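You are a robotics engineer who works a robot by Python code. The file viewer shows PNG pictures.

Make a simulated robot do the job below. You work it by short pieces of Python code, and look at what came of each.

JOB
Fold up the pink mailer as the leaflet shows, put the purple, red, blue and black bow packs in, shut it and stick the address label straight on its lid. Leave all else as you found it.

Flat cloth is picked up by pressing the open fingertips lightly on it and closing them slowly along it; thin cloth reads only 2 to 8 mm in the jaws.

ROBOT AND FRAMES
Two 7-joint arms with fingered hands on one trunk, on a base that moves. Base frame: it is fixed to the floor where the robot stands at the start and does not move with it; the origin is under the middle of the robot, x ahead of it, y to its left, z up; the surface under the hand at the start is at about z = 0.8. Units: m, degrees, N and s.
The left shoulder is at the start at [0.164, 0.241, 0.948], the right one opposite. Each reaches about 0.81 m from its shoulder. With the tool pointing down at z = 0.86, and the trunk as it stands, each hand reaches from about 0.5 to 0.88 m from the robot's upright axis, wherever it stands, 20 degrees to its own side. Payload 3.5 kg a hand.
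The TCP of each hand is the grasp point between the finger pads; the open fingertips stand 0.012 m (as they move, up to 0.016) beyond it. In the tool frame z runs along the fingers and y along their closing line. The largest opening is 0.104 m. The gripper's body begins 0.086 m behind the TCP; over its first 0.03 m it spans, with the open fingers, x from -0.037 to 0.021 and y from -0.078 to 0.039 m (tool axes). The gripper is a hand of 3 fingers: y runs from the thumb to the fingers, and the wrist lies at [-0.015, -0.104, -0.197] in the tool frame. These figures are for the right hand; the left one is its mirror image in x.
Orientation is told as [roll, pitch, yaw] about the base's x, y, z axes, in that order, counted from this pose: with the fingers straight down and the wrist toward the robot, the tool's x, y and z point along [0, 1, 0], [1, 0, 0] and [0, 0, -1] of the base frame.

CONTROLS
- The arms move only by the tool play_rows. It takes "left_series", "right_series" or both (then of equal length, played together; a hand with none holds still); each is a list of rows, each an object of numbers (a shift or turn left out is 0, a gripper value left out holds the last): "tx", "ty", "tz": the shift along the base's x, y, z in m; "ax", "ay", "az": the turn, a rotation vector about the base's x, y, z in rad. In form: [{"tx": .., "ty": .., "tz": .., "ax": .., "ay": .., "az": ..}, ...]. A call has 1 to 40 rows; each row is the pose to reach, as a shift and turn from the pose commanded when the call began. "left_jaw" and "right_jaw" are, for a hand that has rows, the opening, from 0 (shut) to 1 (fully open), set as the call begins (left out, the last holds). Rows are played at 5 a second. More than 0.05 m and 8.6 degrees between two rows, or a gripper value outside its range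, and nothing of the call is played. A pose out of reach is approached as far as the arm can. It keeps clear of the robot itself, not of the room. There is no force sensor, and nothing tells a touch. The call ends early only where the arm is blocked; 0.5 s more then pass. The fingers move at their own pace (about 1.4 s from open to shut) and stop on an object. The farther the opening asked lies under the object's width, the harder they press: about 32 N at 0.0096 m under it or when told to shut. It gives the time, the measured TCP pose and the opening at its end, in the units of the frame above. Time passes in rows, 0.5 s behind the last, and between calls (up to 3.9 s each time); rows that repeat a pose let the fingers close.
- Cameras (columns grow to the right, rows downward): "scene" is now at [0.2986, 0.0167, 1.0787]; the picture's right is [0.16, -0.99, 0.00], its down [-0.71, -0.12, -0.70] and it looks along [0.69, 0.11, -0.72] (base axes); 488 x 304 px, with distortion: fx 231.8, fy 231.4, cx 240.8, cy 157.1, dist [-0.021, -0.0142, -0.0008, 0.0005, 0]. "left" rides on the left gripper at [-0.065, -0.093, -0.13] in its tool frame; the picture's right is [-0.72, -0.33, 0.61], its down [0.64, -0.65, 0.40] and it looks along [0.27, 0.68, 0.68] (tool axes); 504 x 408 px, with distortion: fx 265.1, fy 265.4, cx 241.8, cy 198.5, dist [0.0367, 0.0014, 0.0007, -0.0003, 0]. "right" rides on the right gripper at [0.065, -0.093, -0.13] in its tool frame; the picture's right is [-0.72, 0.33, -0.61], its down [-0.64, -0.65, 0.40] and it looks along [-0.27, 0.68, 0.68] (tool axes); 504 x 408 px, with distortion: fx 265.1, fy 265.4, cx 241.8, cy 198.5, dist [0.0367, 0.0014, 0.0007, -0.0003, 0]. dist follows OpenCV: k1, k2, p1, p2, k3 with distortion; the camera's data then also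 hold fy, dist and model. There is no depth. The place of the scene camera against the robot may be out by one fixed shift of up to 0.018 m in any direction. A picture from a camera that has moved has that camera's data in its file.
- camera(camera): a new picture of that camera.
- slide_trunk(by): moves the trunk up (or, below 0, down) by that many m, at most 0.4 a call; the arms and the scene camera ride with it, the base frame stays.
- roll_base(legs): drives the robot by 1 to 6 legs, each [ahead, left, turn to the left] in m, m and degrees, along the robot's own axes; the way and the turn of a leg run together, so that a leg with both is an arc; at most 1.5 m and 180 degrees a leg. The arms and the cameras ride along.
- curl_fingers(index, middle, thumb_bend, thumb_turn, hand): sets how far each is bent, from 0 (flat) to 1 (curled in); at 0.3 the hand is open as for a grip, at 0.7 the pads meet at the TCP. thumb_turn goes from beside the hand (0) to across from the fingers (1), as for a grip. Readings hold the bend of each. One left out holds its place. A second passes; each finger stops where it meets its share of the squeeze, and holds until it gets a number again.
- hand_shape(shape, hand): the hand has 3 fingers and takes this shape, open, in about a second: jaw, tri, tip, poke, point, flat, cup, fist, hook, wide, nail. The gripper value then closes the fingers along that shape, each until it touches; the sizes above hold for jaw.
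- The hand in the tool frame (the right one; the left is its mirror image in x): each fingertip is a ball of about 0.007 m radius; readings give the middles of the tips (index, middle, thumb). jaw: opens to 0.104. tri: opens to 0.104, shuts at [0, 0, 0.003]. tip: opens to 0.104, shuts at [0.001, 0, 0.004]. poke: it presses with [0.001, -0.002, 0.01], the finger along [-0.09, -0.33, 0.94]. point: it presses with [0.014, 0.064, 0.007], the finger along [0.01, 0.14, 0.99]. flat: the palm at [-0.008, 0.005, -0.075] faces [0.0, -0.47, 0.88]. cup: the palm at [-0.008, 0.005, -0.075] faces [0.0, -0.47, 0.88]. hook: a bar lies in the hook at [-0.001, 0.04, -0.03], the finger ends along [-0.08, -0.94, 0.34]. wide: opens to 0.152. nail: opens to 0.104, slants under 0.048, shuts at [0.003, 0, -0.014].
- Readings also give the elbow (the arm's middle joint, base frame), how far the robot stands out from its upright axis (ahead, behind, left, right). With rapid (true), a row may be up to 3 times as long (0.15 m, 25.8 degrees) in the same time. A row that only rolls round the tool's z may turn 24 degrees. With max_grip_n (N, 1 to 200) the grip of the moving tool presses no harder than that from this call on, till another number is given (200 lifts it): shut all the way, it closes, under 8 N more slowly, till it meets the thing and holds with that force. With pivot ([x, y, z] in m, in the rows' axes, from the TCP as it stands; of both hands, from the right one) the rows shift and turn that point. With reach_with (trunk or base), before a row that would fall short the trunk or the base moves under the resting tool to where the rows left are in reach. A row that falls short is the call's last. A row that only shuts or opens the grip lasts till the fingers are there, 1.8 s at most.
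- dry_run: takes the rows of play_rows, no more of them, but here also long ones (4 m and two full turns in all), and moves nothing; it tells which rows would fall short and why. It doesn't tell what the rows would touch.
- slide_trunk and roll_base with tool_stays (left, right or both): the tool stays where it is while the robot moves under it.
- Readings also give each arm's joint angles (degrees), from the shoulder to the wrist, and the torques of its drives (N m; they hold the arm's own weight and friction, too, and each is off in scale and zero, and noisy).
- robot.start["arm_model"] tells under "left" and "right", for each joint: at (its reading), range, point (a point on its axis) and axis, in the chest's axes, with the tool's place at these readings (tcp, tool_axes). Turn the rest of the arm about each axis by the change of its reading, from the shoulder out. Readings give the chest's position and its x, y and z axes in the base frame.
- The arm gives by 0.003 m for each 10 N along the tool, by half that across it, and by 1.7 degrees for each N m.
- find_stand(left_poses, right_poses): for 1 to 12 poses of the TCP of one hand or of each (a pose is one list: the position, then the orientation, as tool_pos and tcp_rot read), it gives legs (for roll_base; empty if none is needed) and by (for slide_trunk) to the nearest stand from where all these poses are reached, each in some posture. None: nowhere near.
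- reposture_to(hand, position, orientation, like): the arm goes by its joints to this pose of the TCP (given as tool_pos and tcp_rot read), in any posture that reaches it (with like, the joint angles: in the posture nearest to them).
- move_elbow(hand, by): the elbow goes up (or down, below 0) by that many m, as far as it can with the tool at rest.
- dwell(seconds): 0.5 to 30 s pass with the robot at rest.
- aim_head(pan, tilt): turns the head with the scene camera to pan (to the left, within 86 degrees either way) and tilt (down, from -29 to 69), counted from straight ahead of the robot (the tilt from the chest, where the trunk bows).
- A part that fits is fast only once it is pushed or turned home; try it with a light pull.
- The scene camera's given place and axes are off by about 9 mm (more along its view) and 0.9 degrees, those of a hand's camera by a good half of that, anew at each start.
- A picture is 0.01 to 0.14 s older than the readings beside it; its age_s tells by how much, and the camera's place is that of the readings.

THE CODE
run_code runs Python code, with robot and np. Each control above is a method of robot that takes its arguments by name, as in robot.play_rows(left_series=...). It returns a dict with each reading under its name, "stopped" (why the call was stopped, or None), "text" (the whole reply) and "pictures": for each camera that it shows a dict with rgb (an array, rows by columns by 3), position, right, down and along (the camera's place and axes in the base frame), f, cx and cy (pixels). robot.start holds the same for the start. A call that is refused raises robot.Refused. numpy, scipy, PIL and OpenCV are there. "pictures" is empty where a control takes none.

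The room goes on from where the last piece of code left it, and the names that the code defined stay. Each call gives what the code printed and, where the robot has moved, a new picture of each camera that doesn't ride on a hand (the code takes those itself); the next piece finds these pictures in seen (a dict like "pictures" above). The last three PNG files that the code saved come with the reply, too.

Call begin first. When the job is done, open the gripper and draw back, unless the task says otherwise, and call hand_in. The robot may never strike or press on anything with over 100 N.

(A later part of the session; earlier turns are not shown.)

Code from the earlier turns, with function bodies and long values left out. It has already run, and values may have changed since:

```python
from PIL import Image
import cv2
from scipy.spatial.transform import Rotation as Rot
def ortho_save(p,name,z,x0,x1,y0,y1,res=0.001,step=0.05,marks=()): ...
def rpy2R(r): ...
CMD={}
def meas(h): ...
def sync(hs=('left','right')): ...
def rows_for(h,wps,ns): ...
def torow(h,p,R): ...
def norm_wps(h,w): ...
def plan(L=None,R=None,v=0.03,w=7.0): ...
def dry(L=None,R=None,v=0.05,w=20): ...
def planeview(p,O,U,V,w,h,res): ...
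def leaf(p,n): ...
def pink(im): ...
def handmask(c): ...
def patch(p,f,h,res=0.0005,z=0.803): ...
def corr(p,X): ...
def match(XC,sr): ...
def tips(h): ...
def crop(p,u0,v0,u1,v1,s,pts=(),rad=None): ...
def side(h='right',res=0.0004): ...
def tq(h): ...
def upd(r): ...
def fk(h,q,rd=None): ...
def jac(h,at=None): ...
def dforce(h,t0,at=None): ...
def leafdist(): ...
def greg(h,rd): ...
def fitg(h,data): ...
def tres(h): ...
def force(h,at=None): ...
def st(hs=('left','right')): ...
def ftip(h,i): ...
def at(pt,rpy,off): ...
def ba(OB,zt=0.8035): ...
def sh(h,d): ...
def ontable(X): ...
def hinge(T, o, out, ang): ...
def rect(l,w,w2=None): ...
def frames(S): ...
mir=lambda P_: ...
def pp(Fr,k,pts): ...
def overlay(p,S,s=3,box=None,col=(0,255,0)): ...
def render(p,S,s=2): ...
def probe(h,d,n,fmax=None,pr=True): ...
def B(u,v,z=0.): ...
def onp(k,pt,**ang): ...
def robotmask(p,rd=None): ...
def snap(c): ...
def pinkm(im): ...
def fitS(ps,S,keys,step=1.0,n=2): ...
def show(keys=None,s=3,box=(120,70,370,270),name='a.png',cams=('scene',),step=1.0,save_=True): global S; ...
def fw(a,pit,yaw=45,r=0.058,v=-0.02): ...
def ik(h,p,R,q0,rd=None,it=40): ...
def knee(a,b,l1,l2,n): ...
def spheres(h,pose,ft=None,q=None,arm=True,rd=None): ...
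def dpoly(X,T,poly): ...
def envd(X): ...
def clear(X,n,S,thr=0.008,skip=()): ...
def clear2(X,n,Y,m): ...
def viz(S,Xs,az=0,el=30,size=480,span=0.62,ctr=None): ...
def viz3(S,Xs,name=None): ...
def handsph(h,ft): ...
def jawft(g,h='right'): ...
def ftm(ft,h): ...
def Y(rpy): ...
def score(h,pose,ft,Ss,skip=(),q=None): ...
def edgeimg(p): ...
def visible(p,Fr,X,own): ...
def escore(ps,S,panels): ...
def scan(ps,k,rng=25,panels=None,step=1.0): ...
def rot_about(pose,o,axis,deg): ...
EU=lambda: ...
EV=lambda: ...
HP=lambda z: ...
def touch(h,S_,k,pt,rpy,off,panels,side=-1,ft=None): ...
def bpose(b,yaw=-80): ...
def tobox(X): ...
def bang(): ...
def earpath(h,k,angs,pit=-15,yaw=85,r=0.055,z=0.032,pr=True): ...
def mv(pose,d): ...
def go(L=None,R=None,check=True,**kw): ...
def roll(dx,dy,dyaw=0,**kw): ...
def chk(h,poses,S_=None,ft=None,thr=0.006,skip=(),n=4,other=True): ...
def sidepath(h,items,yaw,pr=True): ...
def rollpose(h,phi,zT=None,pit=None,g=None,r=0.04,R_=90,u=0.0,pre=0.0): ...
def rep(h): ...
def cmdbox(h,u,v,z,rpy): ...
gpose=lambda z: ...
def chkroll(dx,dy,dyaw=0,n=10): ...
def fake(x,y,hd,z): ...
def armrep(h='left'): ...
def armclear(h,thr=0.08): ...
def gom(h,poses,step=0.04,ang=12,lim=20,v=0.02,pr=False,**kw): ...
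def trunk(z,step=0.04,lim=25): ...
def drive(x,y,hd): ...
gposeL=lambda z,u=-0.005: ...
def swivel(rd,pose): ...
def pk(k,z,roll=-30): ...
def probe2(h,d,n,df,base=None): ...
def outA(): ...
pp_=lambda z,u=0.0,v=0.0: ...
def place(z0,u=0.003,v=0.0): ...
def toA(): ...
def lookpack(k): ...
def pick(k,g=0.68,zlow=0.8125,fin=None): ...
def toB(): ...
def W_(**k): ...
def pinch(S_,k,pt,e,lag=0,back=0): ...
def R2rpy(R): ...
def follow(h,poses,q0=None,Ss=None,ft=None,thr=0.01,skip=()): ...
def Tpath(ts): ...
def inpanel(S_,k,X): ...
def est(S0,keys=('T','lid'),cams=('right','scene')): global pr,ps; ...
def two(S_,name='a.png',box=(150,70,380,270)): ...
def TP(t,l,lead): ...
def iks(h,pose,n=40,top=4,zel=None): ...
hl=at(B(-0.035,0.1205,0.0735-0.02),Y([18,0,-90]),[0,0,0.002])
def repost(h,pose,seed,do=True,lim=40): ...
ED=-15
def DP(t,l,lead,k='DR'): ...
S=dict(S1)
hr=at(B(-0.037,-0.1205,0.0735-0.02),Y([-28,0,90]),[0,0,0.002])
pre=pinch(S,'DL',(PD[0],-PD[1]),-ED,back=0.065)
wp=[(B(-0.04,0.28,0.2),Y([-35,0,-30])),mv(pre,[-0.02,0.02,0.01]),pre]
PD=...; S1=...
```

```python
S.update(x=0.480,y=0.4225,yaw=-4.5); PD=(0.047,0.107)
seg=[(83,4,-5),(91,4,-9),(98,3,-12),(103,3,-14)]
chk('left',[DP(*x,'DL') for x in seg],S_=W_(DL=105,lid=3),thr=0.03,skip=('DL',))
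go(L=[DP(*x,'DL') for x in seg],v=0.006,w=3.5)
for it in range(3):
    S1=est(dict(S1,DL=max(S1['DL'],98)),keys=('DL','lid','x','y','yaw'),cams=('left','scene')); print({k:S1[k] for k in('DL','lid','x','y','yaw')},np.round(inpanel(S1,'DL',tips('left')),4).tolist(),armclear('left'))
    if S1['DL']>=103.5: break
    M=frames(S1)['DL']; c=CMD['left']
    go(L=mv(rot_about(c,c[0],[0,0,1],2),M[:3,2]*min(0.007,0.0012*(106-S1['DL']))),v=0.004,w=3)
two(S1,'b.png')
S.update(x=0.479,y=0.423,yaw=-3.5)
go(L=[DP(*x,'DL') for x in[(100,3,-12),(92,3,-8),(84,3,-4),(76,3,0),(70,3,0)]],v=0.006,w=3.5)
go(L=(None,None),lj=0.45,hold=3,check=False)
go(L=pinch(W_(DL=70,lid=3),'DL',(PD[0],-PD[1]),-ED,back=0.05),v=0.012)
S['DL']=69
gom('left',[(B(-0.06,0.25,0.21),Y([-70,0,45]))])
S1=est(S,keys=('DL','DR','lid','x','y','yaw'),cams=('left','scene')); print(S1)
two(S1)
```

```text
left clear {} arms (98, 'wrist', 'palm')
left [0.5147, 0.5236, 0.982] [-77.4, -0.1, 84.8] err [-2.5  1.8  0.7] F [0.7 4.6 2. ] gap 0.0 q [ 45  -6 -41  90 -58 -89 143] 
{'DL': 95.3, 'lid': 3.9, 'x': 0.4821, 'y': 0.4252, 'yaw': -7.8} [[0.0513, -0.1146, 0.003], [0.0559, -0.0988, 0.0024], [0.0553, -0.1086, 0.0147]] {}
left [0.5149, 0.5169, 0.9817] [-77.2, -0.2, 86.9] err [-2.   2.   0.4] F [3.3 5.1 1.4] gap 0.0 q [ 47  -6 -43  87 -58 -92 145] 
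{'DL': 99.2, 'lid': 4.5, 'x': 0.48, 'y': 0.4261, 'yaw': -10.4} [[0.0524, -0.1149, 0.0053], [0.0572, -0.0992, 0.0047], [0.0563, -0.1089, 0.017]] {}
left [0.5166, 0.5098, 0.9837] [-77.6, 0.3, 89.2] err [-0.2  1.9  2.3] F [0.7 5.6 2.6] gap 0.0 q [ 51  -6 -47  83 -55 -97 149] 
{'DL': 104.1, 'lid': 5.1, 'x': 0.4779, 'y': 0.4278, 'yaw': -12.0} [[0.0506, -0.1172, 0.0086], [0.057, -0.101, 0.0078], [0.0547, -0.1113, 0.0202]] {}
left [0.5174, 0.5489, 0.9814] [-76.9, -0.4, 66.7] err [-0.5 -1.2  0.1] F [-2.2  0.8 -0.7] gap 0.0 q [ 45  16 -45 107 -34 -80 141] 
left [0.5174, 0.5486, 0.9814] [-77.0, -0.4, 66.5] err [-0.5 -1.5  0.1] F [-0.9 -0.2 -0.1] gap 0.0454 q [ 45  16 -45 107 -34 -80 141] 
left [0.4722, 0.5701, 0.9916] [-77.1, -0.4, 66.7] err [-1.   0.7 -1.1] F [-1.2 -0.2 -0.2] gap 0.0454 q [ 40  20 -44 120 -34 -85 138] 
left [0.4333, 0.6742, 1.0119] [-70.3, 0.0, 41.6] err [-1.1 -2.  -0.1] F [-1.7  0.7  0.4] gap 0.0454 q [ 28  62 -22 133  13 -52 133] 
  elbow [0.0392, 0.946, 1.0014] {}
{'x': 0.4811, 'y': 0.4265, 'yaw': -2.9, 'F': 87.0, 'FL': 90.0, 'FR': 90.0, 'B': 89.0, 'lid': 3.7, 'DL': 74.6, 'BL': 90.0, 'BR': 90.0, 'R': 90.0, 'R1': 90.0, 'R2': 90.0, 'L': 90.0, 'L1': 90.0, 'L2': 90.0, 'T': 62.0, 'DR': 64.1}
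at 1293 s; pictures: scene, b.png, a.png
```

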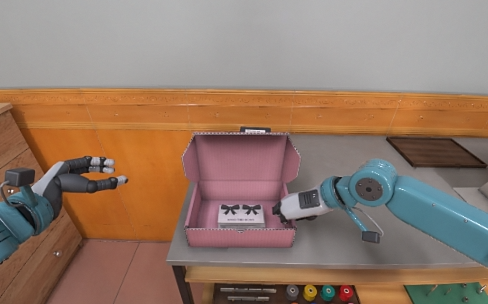

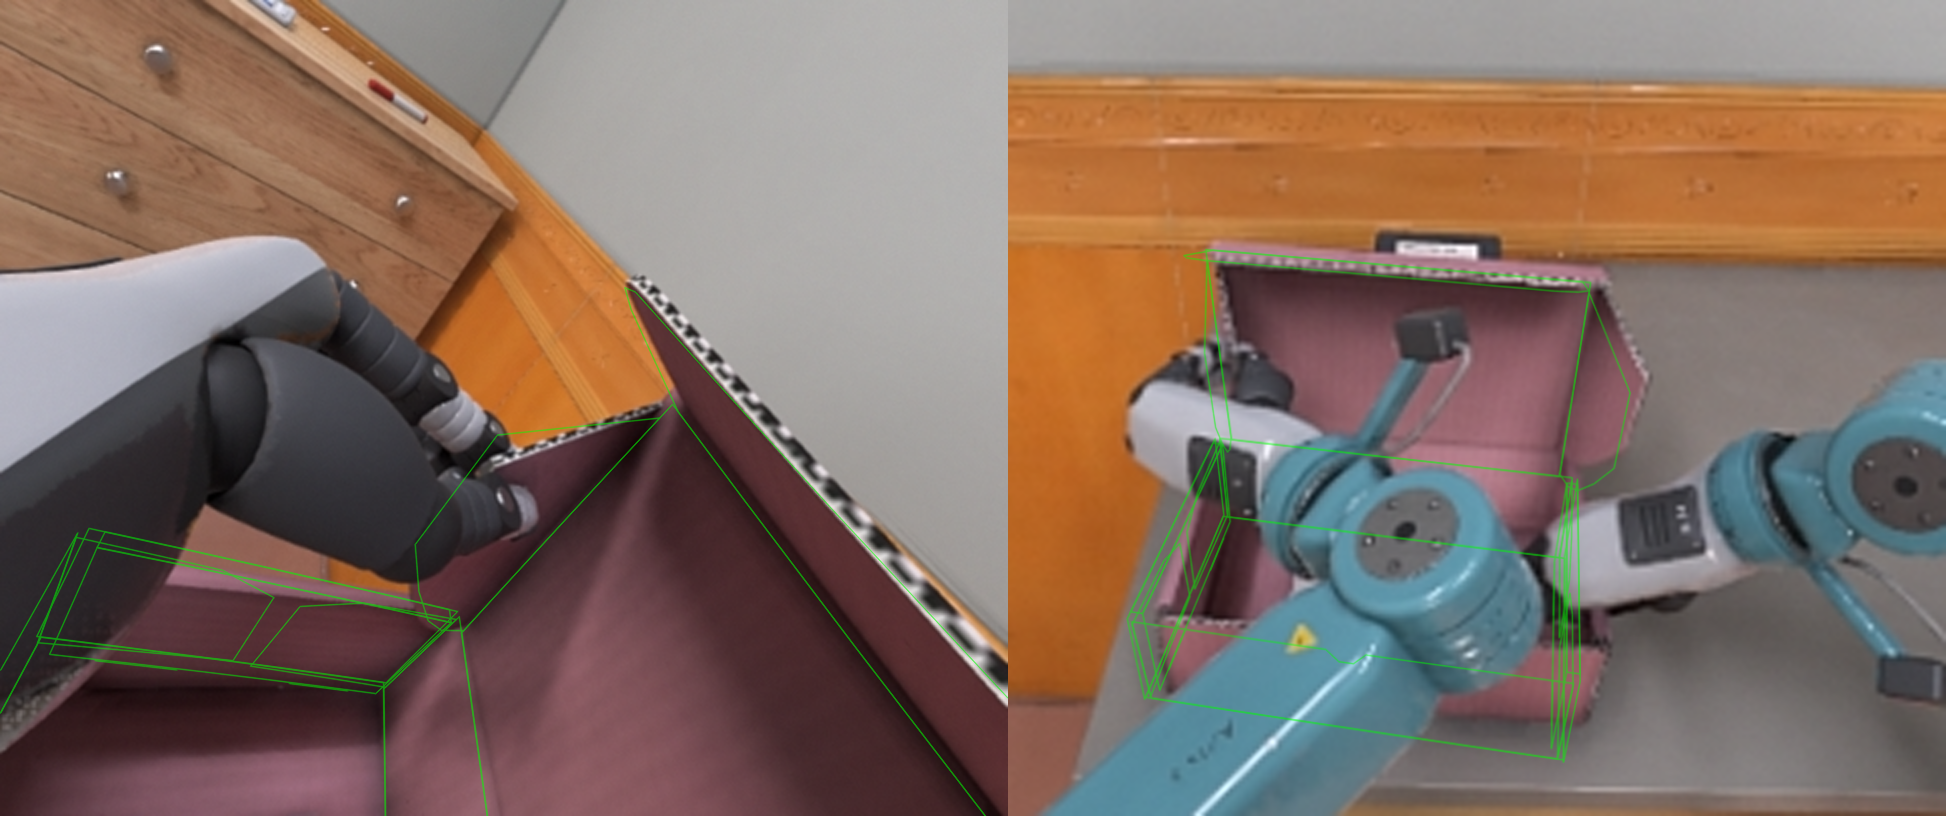

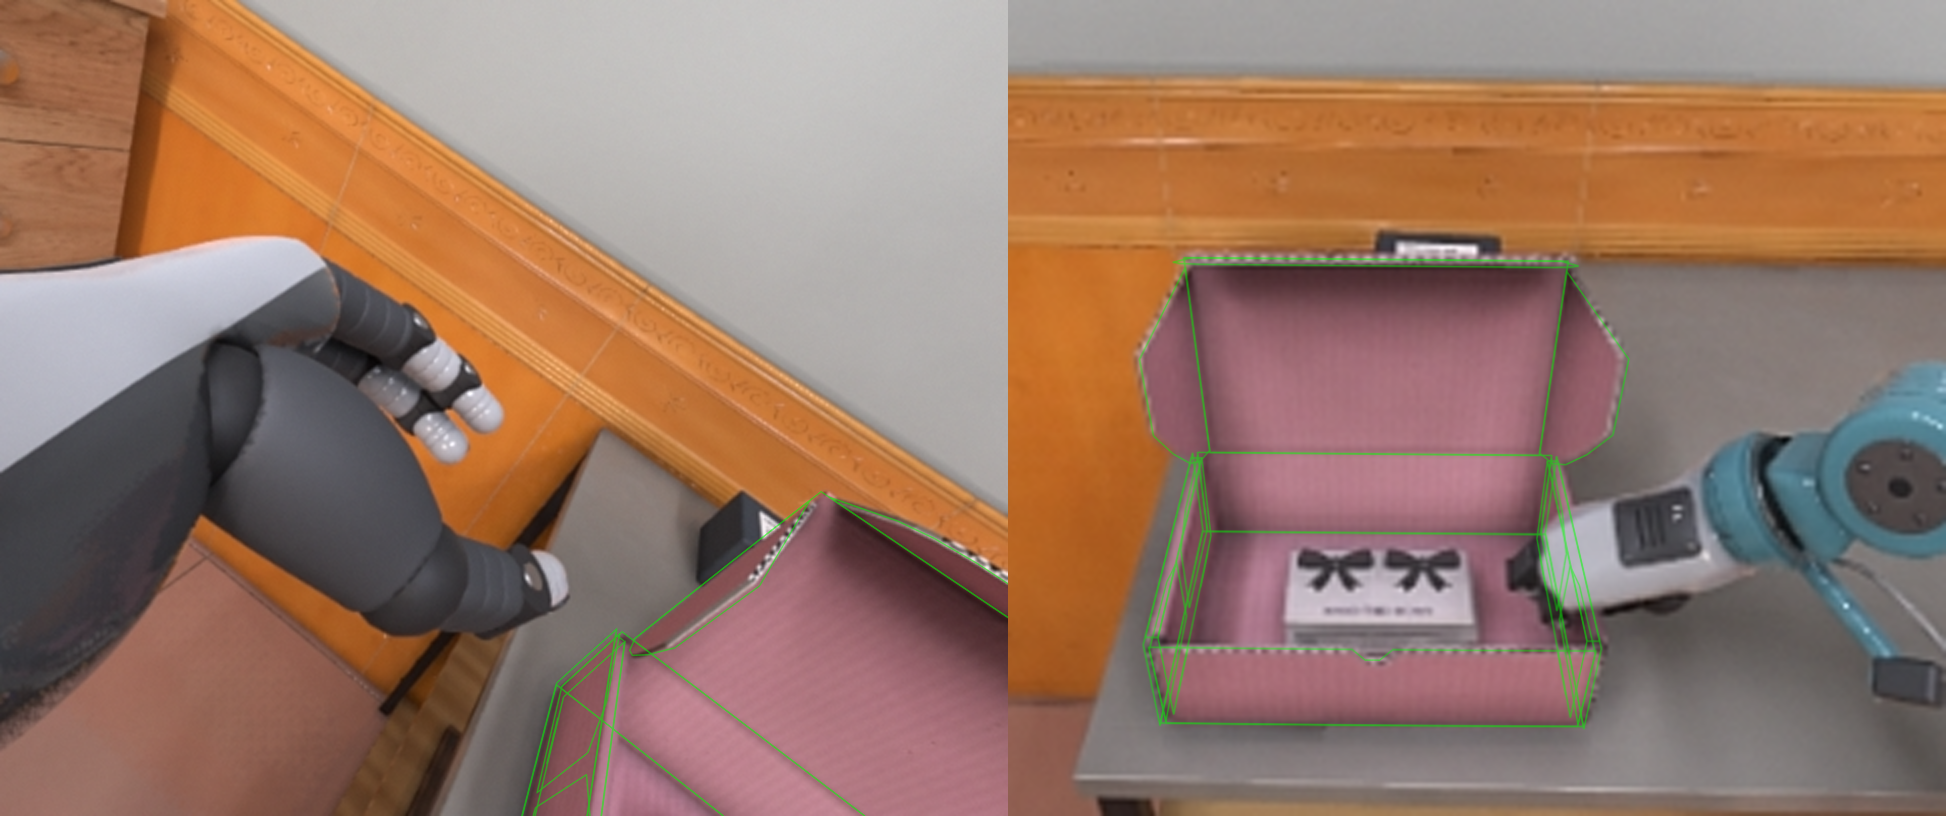

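```python
S.update(x=0.479,y=0.425,yaw=-2.7,lid=3.7,DL=73,DR=67)
go(R=(None,None),rj=0.4,hold=3,check=False)
gom('right',[mv(hr,[-0.02,0,0.05]),mv(hr,[-0.05,-0.04,0.09]),(B(-0.10,-0.23,0.19),Y([-5,0,65])),(B(-0.09,-0.26,0.21),Y([40,-30,10]))],lim=10)
drive(-0.03,0.45,-2.9)
upd(robot.aim_head(pan=0,tilt=42))
show(['x','y','yaw','lid','DL','DR'],box=(130,50,360,280),s=4,name='b.png')
def vpose(h,S_,th,fi,turn=0):
    # th, fi: thumb tip and finger-pair middle in the lid frame (along, v, perp)
    M=frames(S_)['lid']; Tw=M[:3,:3]@th+M[:3,3]; Fw=M[:3,:3]@fi+M[:3,3]
    y=Fw-Tw; D=np.linalg.norm(y); y/=D; s=1 if h=='right' else -1
    z=EV()*s; z=z-y*(y@z); z/=np.linalg.norm(z); z=Rot.from_rotvec(y*np.radians(-turn*s)).apply(z)
    R=np.c_[np.cross(y,z),y,z]; g=(D/2-0.007)/0.052
    return ((Tw+Fw)/2-R@[-0.00125*s,0,0.003],R),g
def VP(h,l,out=0,up=0,turn=15):
    s=-1 if h=='right' else 1
    return vpose(h,W_(lid=l),np.array([0.154-0.036+up*0.8,s*(0.1195+out),0.031-up*0.6]),np.array([0.154+0.0045+up*0.8,s*(0.091+out),-0.0012-up*0.6]),turn)
print(frames(S)['lid'])
for h in('right','left'):
    pl=[VP(h,l)[0] for l in(4,20,40,60)]; g=VP(h,4)[1]; print(h,'g',g)
    follow(h,pl,Ss=[W_(lid=l,DL=95,DR=95,T=70) for l in(4,20,40,60)],ft=jawft(g,h),thr=0.012)
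    for o in iks(h,pl[0],top=2)+iks(h,pl[-1],top=2): print('  ',o)
```

```text
right [0.4392, 0.3059, 0.8528] [-28.0, -0.3, 88.1] err [ 2.1  0.6 -2.5] F [-0.3 -0.3  0.4] gap 0.0406 q [ 70  40 -65  96  76 -51 -54] leaf 0.42
right [0.378, 0.1698, 1.012] [40.0, -30.0, 7.1] err [1.1 0.3 0. ] F [-4.7 -4.9  1.3] gap 0.0406 q [ 50  82 -45 115 127 -15 -12] leaf 0.39
  elbow [-0.028, -0.0914, 1.0996] {}
roll clear {}
base [-0.028, 0.4461, -2.7] None
{'x': 0.479, 'y': 0.4241, 'yaw': -2.8, 'F': 87.0, 'FL': 90.0, 'FR': 90.0, 'B': 89.0, 'lid': 0.3, 'DL': 71.5, 'BL': 90.0, 'BR': 90.0, 'R': 90.0, 'R1': 90.0, 'R2': 90.0, 'L': 90.0, 'L1': 90.0, 'L2': 90.0, 'T': 62.0, 'DR': 67.2}
[[ 0.0122  0.0488 -0.9987  0.5597]
 [-0.0006  0.9988  0.0488  0.4202]
 [ 0.9999  0.      0.0122  0.8755]
 [ 0.      0.      0.      1.    ]]
right g 0.4333714969524341
[0.531 0.314 1.015] [ 40.9 -45.5  40.7] q [ 60  42 -43  84 139 -50 -48] e0.2 {'midtip/lid': 1, 'idxtip/lid': 0, 'midtip/T': 1, 'idxtip/T': -3, 'thtip/DR': 1}
[0.494 0.316 1.003] [ 21.3 -55.7  56. ] q [ 50  47 -39  95 144 -45 -67] e0.1 {'midtip/lid': 1, 'idxtip/lid': 0, 'midtip/T': 1, 'idxtip/T': -3, 'thtip/DR': 1}
[0.454 0.318 0.975] [-16.1 -61.1  88.1] q [ 38  49 -34 103 150 -46 -96] e0.0 {'midtip/lid': 1, 'idxtip/lid': 0, 'midtip/T': 1, 'idxtip/T': -3, 'thtip/DR': 1}
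[0.426 0.319 0.934] [-52.8 -55.1 119.7] q [  28   47  -31  102  153  -52 -125] e0.0 {'midtip/lid': 1, 'idxtip/lid': 0, 'midtip/T': 1, 'idxtip/T': -3, 'thtip/DR': 1}
   (56, [89, 51, -91, 84, 6, 43, 101], [0.24, -0.02, 1.09])
   (50, [50, 29, -18, 84, 114, -64, -35], [0.23, 0.06, 0.94])
   (42, [79, 61, -103, 102, 27, 53, 10], [0.19, -0.05, 1.06])
   (42, [74, 61, -97, 102, 24, 51, 14], [0.18, -0.05, 1.05])
left g 0.43337149695243354
[0.542 0.529 1.015] [-40.9 -45.5 -46.3] q [ 75  49 -68  84 -16  43 116] e0.0 {'midtip/lid': 1, 'idxtip/lid': 0, 'midtip/T': 1, 'idxtip/T': -3, 'thtip/DL': 1}
[0.504 0.53  1.003] [-21.3 -55.7 -61.6] q [ 67  54 -64  95 -11  39  94] e0.4 {'midtip/lid': 1, 'idxtip/lid': 0, 'midtip/T': 1, 'idxtip/T': -3, 'thtip/DL': 1}
[0.464 0.532 0.975] [ 16.1 -61.1 -93.7] q [ 55  58 -61 103  -4  41  63] e0.0 {'midtip/lid': 1, 'idxtip/lid': 0, 'midtip/T': 1, 'idxtip/T': -3, 'thtip/DL': 1}
[0.437 0.534 0.934] [  52.8  -55.1 -125.3] q [ 46  57 -59 102  -1  48  34] e0.0 {'midtip/lid': 1, 'idxtip/lid': 0, 'midtip/T': 1, 'idxtip/T': -3, 'thtip/DL': 1}
   (60, [82, 50, -79, 84, -6, 42, 109], [0.28, 0.89, 1.07])
   (60, [82, 50, -80, 84, -5, 42, 109], [0.28, 0.89, 1.07])
   (42, [39, 55, -49, 102, -10, 48, 41], [0.19, 0.91, 0.97])
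   (42, [38, 54, -47, 102, -12, 49, 42], [0.18, 0.91, 0.97])
at 1309 s; pictures: scene, b.png
```

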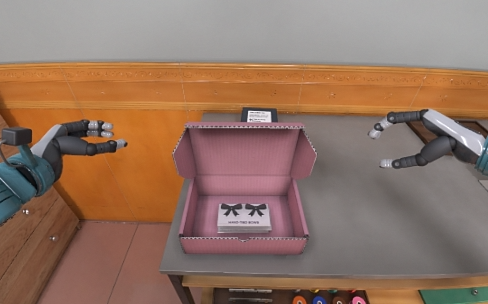

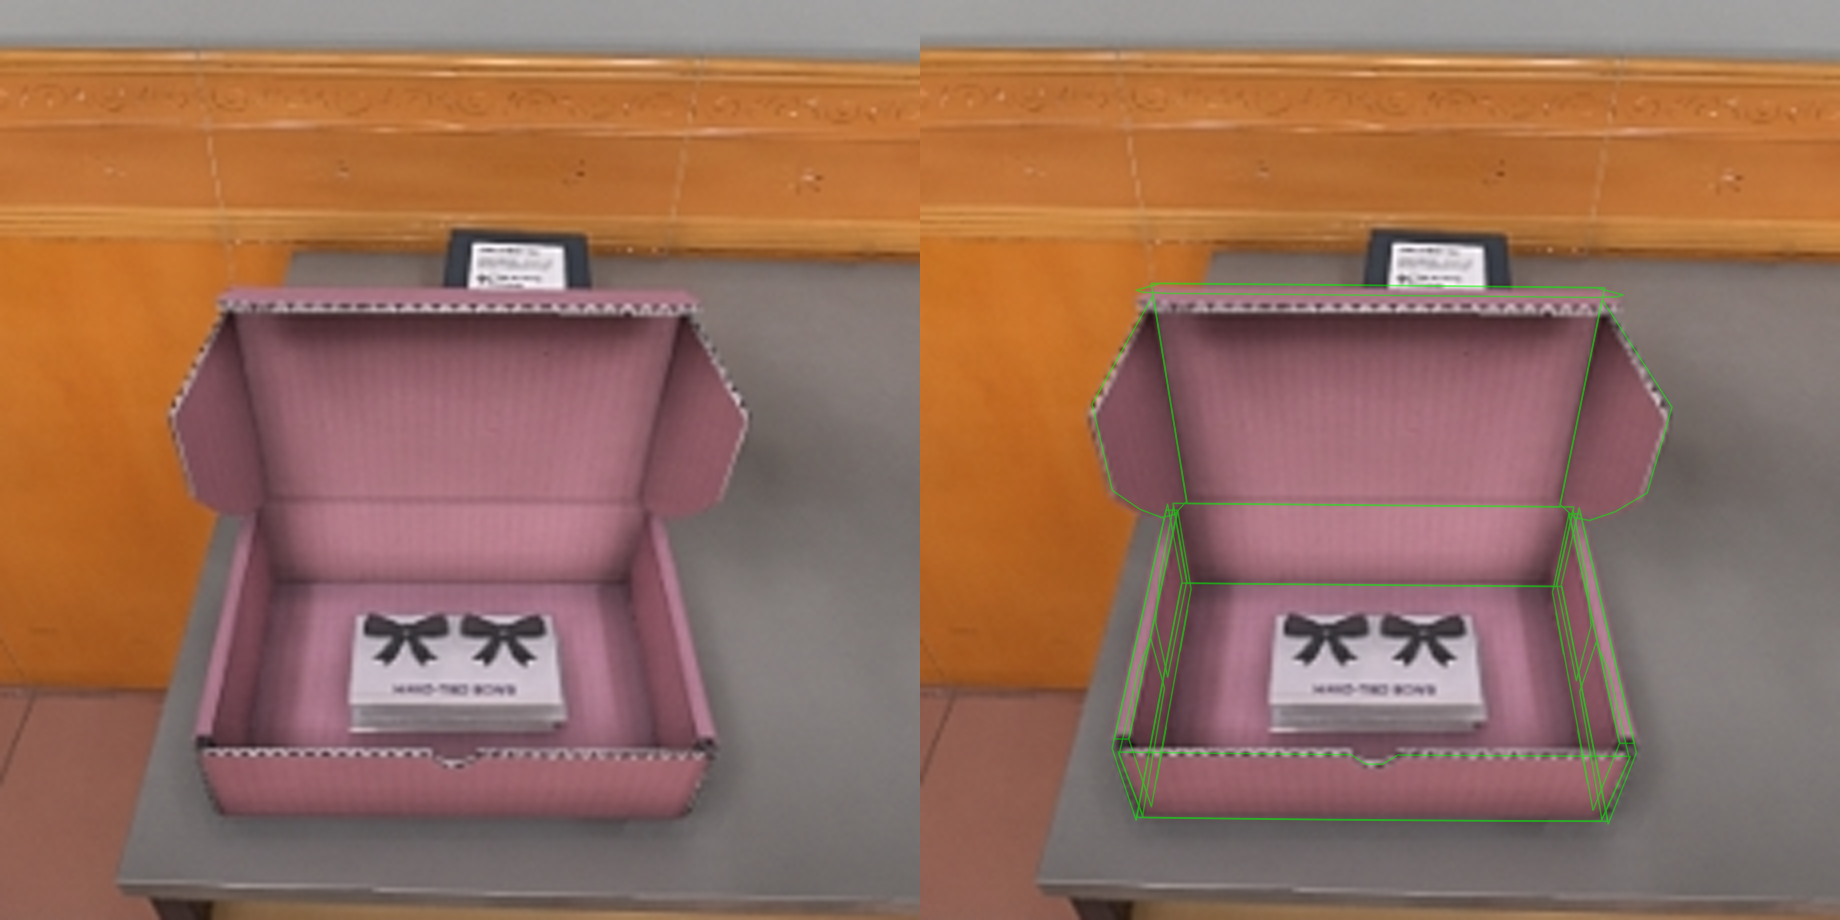

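```python
S.update(x=0.481,lid=3.0)
g=VP('right',3)[1]
for h in('right','left'):
    wp=[VP(h,3,out=0.11,up=0.02)[0],VP(h,3,out=0.055,up=0.015)[0]]
    chk(h,wp,ft=jawft(g,h),thr=0.03)
    gom(h,wp,**{h[0]+'j':g},max_grip_n=200)
def est3(S0,keys,step=0.6):
    global P3
    P3=[snap(c) for c in('left','scene','right')]
    return fitS(P3,S0,list(keys),step=step)
def three(S_,name='a.png',box=(130,50,360,280)):
    Image.fromarray(np.hstack([cv2.resize(overlay(P3[0],S_,2,(60,100,504,408)),(666*1,462)),cv2.resize(overlay(P3[1],S_,3,box),(600,462)),cv2.resize(overlay(P3[2],S_,2,(0,100,444,408)),(666,462))])).save(name)
S1=est3(S,('x','y','yaw','lid','DL','DR','T')); print(S1)
Image.fromarray(np.hstack([overlay(P3[0],S1,2)[:,40:],overlay(P3[2],S1,2)[:,:-40]])).save('a.png')
Image.fromarray(overlay(P3[1],S1,4,(110,50,380,280))).save('b.png')
```

```text
right clear {'idxtip/lid': 28} arms (363, 'idxtip', 'thtip')
right [0.5408, 0.2584, 1.0293] [41.4, -44.9, 40.2] err [-1.  -0.   1.7] F [-0.1 -0.8 -0.1] gap 0.0442 q [ 61  43 -37  76 139 -60 -47] leaf 0.30
  elbow [0.2302, 0.0021, 1.0053] {}
left clear {'idxtip/lid': 28} arms (273, 'idxtip', 'idxtip')
left [0.5578, 0.5849, 1.0286] [-41.7, -44.9, -45.9] err [0.2 1.8 1. ] F [-0.5  0.4 -0.1] gap 0.0457 q [ 78  51 -68  75 -14  54 118] 
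  elbow [0.276, 0.893, 1.0625] {}
{'x': 0.483, 'y': 0.4239, 'yaw': -3.1, 'F': 87.0, 'FL': 90.0, 'FR': 90.0, 'B': 89.0, 'lid': 3.6, 'DL': 74.4, 'BL': 90.0, 'BR': 90.0, 'R': 90.0, 'R1': 90.0, 'R2': 90.0, 'L': 90.0, 'L1': 90.0, 'L2': 90.0, 'T': 62.6, 'DR': 71.6}
at 1323 s; pictures: scene, a.png, b.png
```

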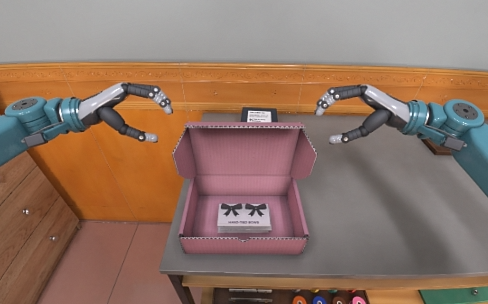

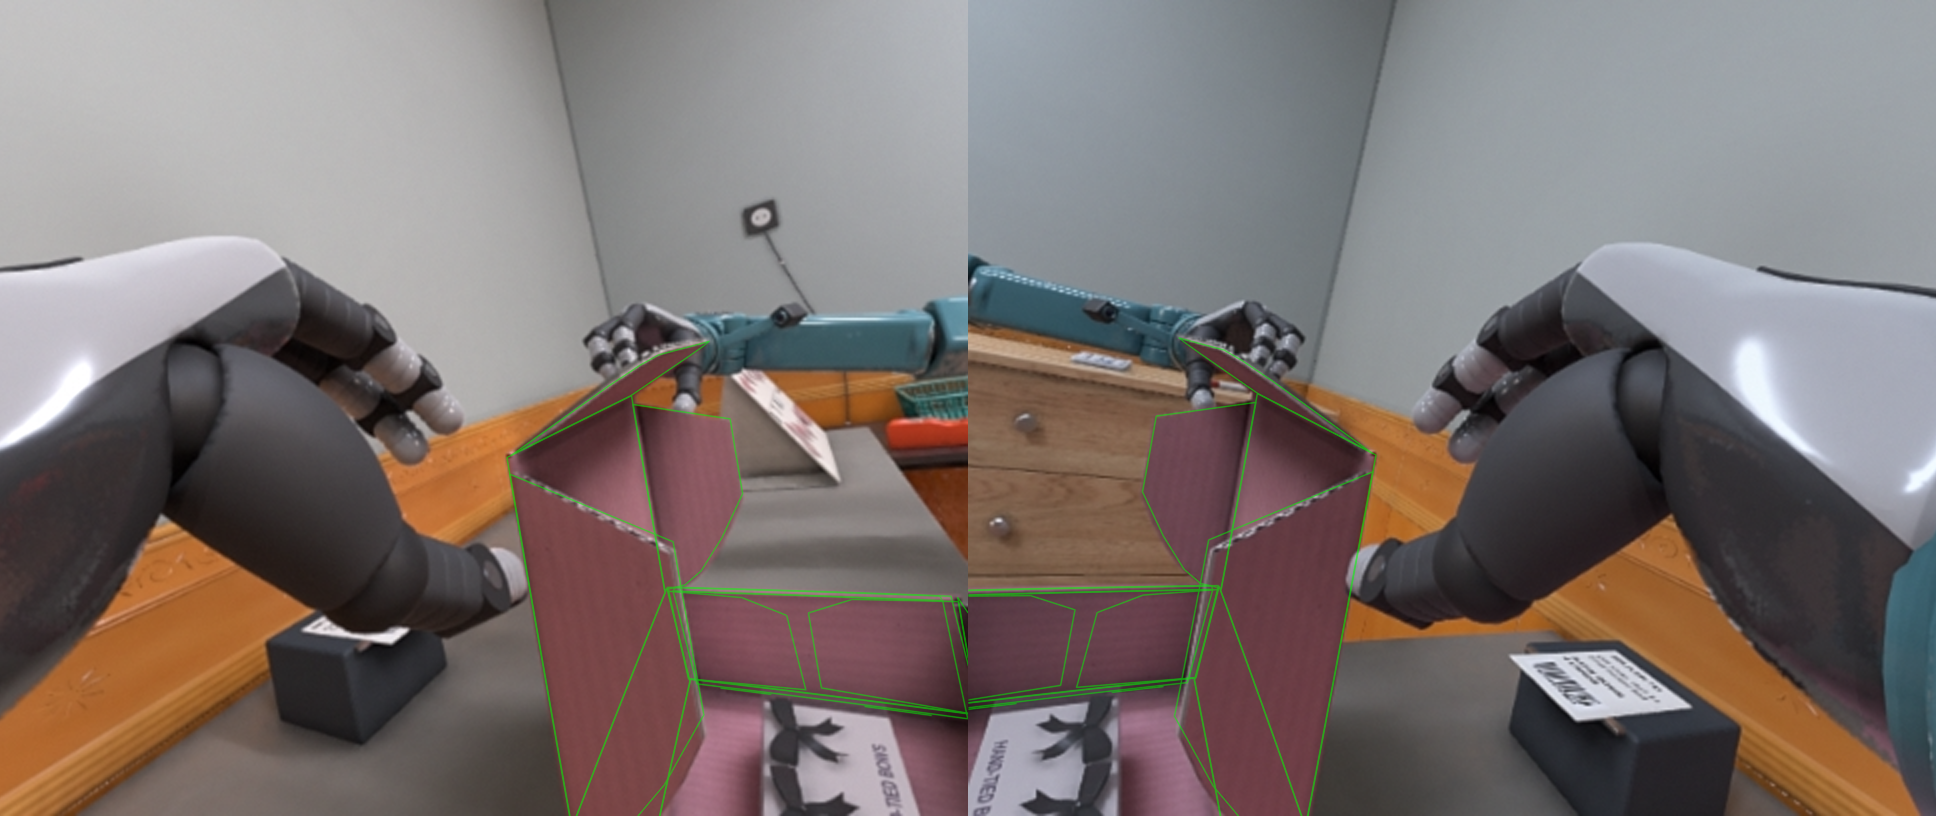

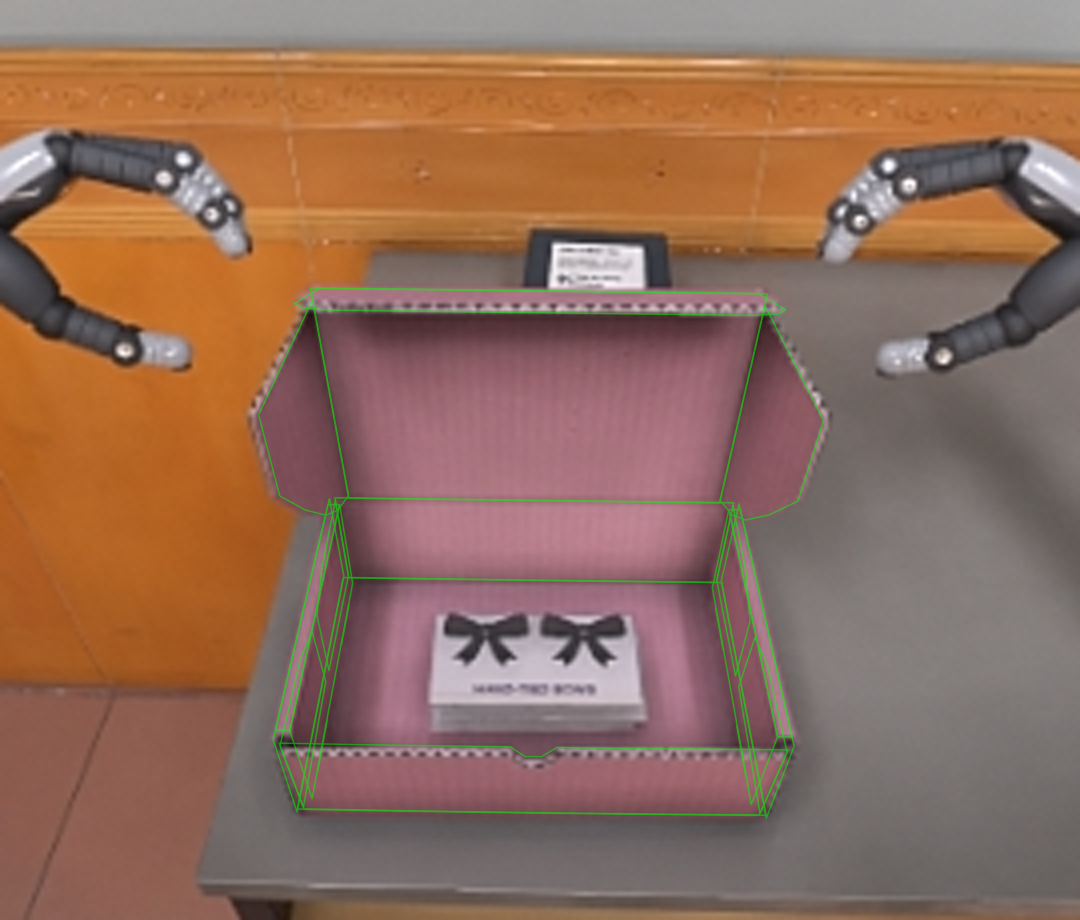

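```python
S.update(x=0.4825,y=0.4242,yaw=-3.1,lid=3.6,DL=71,DR=69,T=62.5)
def both(l,out=0,up=0): return dict(L=VP('left',l,out,up)[0],R=VP('right',l,out,up)[0])
def bothp(seq): return dict(L=[VP('left',*x)[0] for x in seq],R=[VP('right',*x)[0] for x in seq])
go(**bothp([(3.6,0.02,0.009),(3.6,0.0,0.007)]),v=0.006)
def rep(S0,keys=('x','y','yaw','lid','DL','DR','T')):
    S1=est3(S0,keys); print({k:S1[k] for k in keys})
    for h in('left','right'): print(' ',h,np.round(inpanel(S1,'lid',tips(h))*1000,1).tolist())
    Image.fromarray(np.hstack([overlay(P3[0],S1,2)[:,40:],overlay(P3[2],S1,2)[:,:-40]])).save('a.png')
    Image.fromarray(np.hstack([overlay(P3[1],None,4,(130,60,360,280)),overlay(P3[1],S1,4,(130,60,360,280))])).save('b.png')
    return S1
S1=rep(W_(DL=92,DR=92))
```

```text
left [0.5518, 0.5305, 1.0233] [-41.3, -45.2, -46.3] err [0.9 2.3 2.4] F [-0.1  1.6 -0.2] gap 0.0464 q [ 77  47 -69  81 -16  45 118] 
right [0.5385, 0.3134, 1.0221] [40.7, -45.3, 40.3] err [-0.8 -0.1  1.2] F [ 0.2 -1.8 -0.5] gap 0.0459 q [ 60  40 -40  82 136 -51 -45] leaf 0.33
{'x': 0.4822, 'y': 0.4256, 'yaw': -2.9, 'lid': 3.2, 'DL': 88.6, 'DR': 89.1, 'T': 63.1}
  left [[169.1, 89.6, -0.3], [162.0, 93.1, -13.5], [123.4, 120.3, 28.8]]
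  right [[168.8, -90.4, 1.8], [161.4, -94.2, -11.6], [124.2, -121.0, 30.1]]
at 1326 s; pictures: scene, a.png, b.png
```

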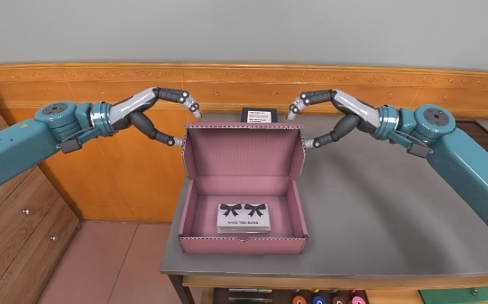

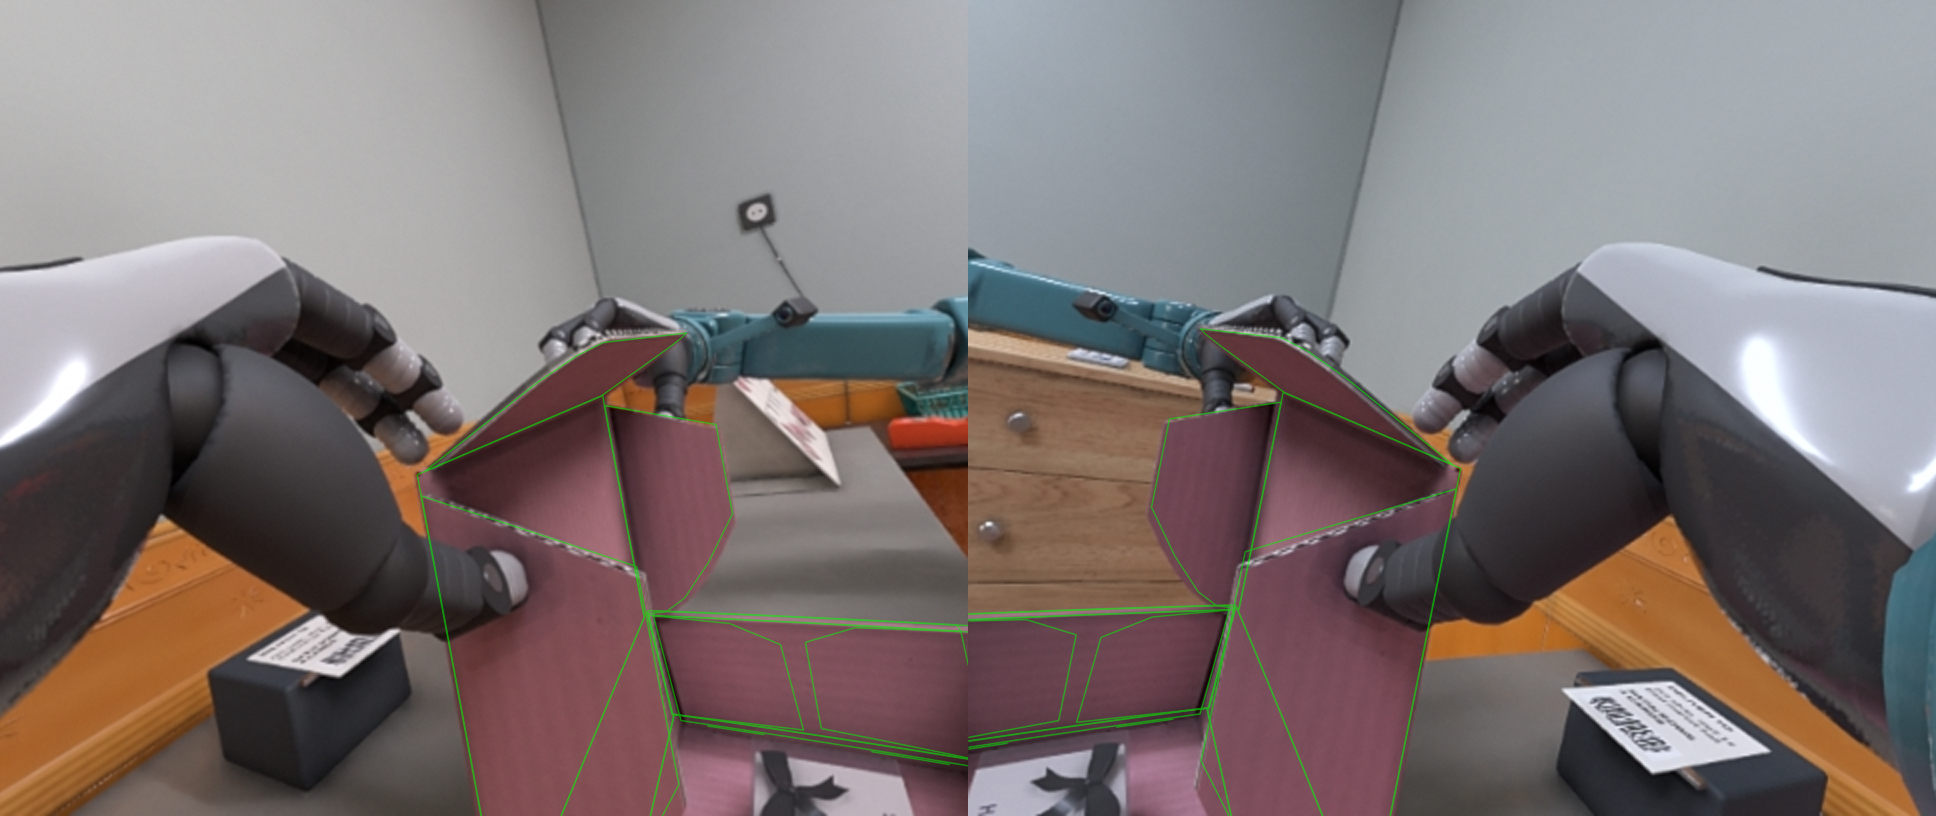

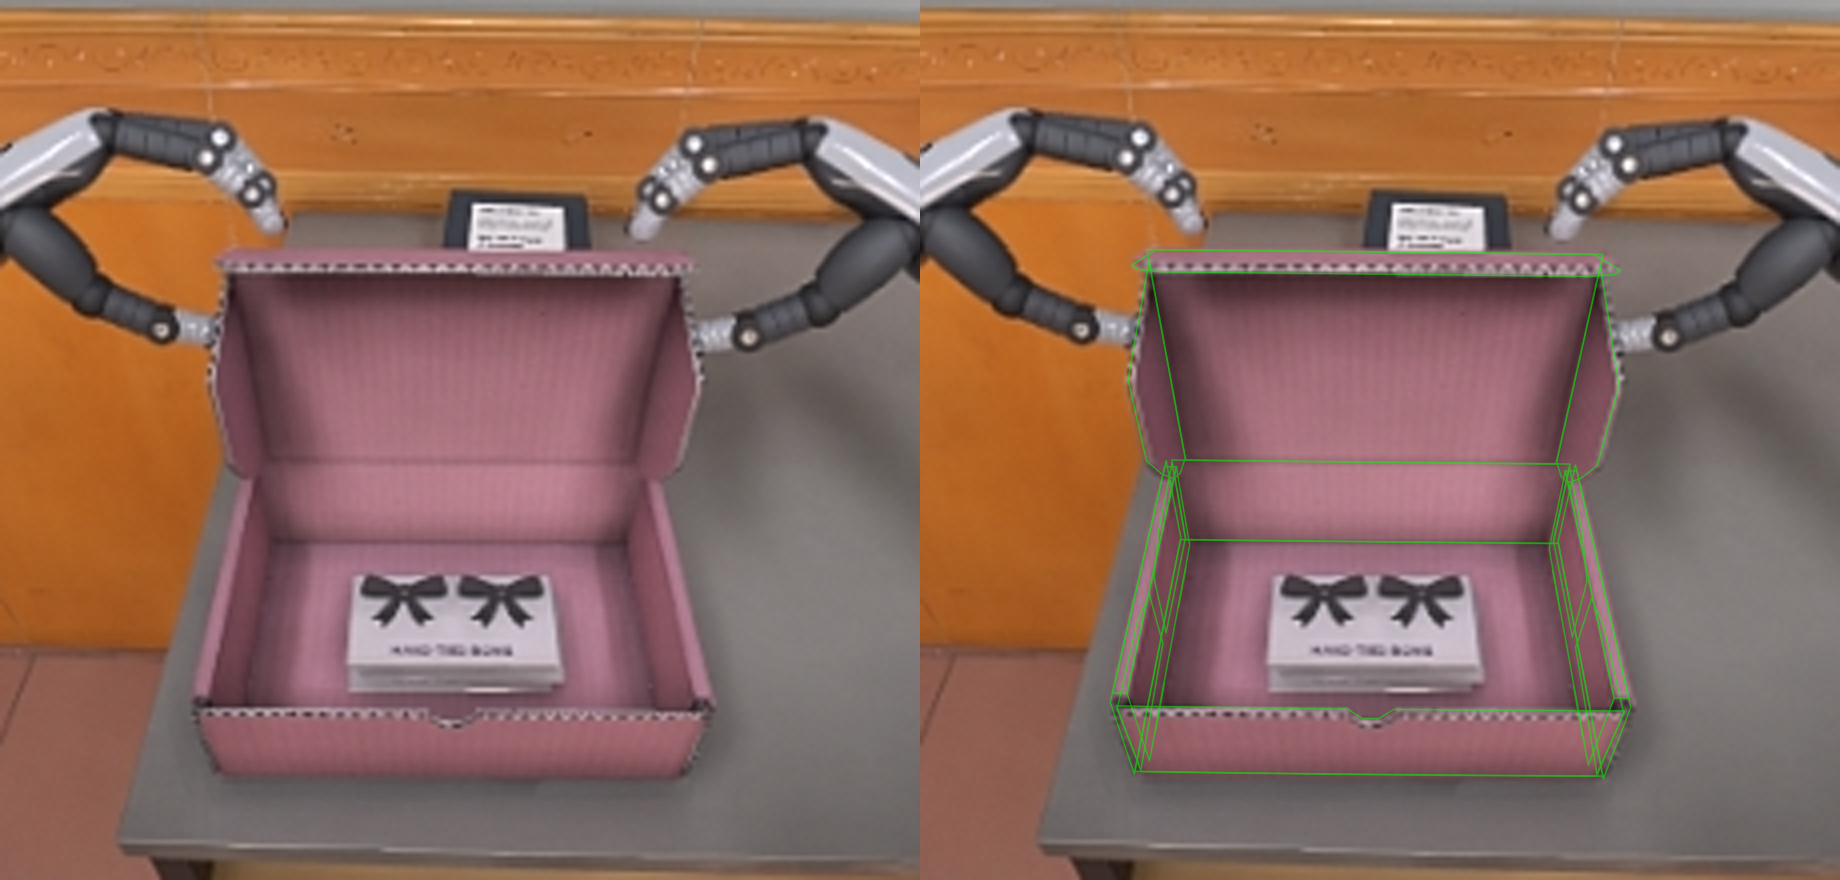

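```python
S.update(x=0.4822,y=0.425,yaw=-3.0)
go(**bothp([(3.6,-0.002,0.002),(4,-0.002,-0.002),(8,-0.002,-0.003),(12,-0.002,-0.003),(16,-0.002,-0.003)]),v=0.005,w=3)
S1=rep(dict(S1,lid=14,DL=92,DR=92))
if abs(S1['lid']-15)<5 and abs(S1['x']-S['x'])<0.008:
    go(**bothp([(20,-0.002,-0.003),(24,-0.002,-0.003),(28,-0.002,-0.003)]),v=0.005,w=3)
    S1=rep(dict(S1,lid=S1['lid']+12))
```

```text
left [0.5152, 0.5302, 1.0055] [-26.8, -53.4, -57.4] err [-0.6  1.3  1.2] F [0.2 0.7 1.2] gap 0.0464 q [ 67  52 -63  92 -15  41 102] 
right [0.5037, 0.3177, 1.0068] [26.9, -53.2, 51.1] err [-1.1 -0.5  2.5] F [ 0.1 -2.3  1.8] gap 0.046 q [ 50  42 -34  93 136 -48 -57] leaf 0.34
{'x': 0.4818, 'y': 0.4252, 'yaw': -3.0, 'lid': 17.7, 'DL': 89.4, 'DR': 90.8, 'T': 63.4}
  left [[162.1, 86.6, 1.9], [152.5, 91.4, -11.5], [118.0, 119.6, 31.0]]
  right [[162.1, -87.3, 1.0], [154.1, -91.1, -12.1], [117.7, -119.4, 30.0]]
left [0.4899, 0.5318, 0.9924] [-7.4, -59.3, -73.6] err [-0.3  1.6  1.8] F [-1.   0.7  1.8] gap 0.0436 q [ 58  54 -56  98 -14  41  87] 
right [0.4784, 0.3183, 0.9916] [7.6, -59.1, 67.5] err [-0.8 -1.2  1. ] F [-0.6 -3.9  3.3] gap 0.0426 q [ 41  43 -28  98 137 -49 -72] leaf 0.34
{'x': 0.4815, 'y': 0.4258, 'yaw': -2.9, 'lid': 29.5, 'DL': 92.8, 'DR': 92.4, 'T': 63.5}
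  left [[160.7, 87.8, 1.2], [152.9, 91.2, -12.2], [117.6, 117.0, 29.6]]
  right [[159.5, -87.1, 1.6], [152.7, -92.4, -11.7], [117.3, -118.7, 30.7]]
at 1330 s; pictures: scene, a.png, b.png
```

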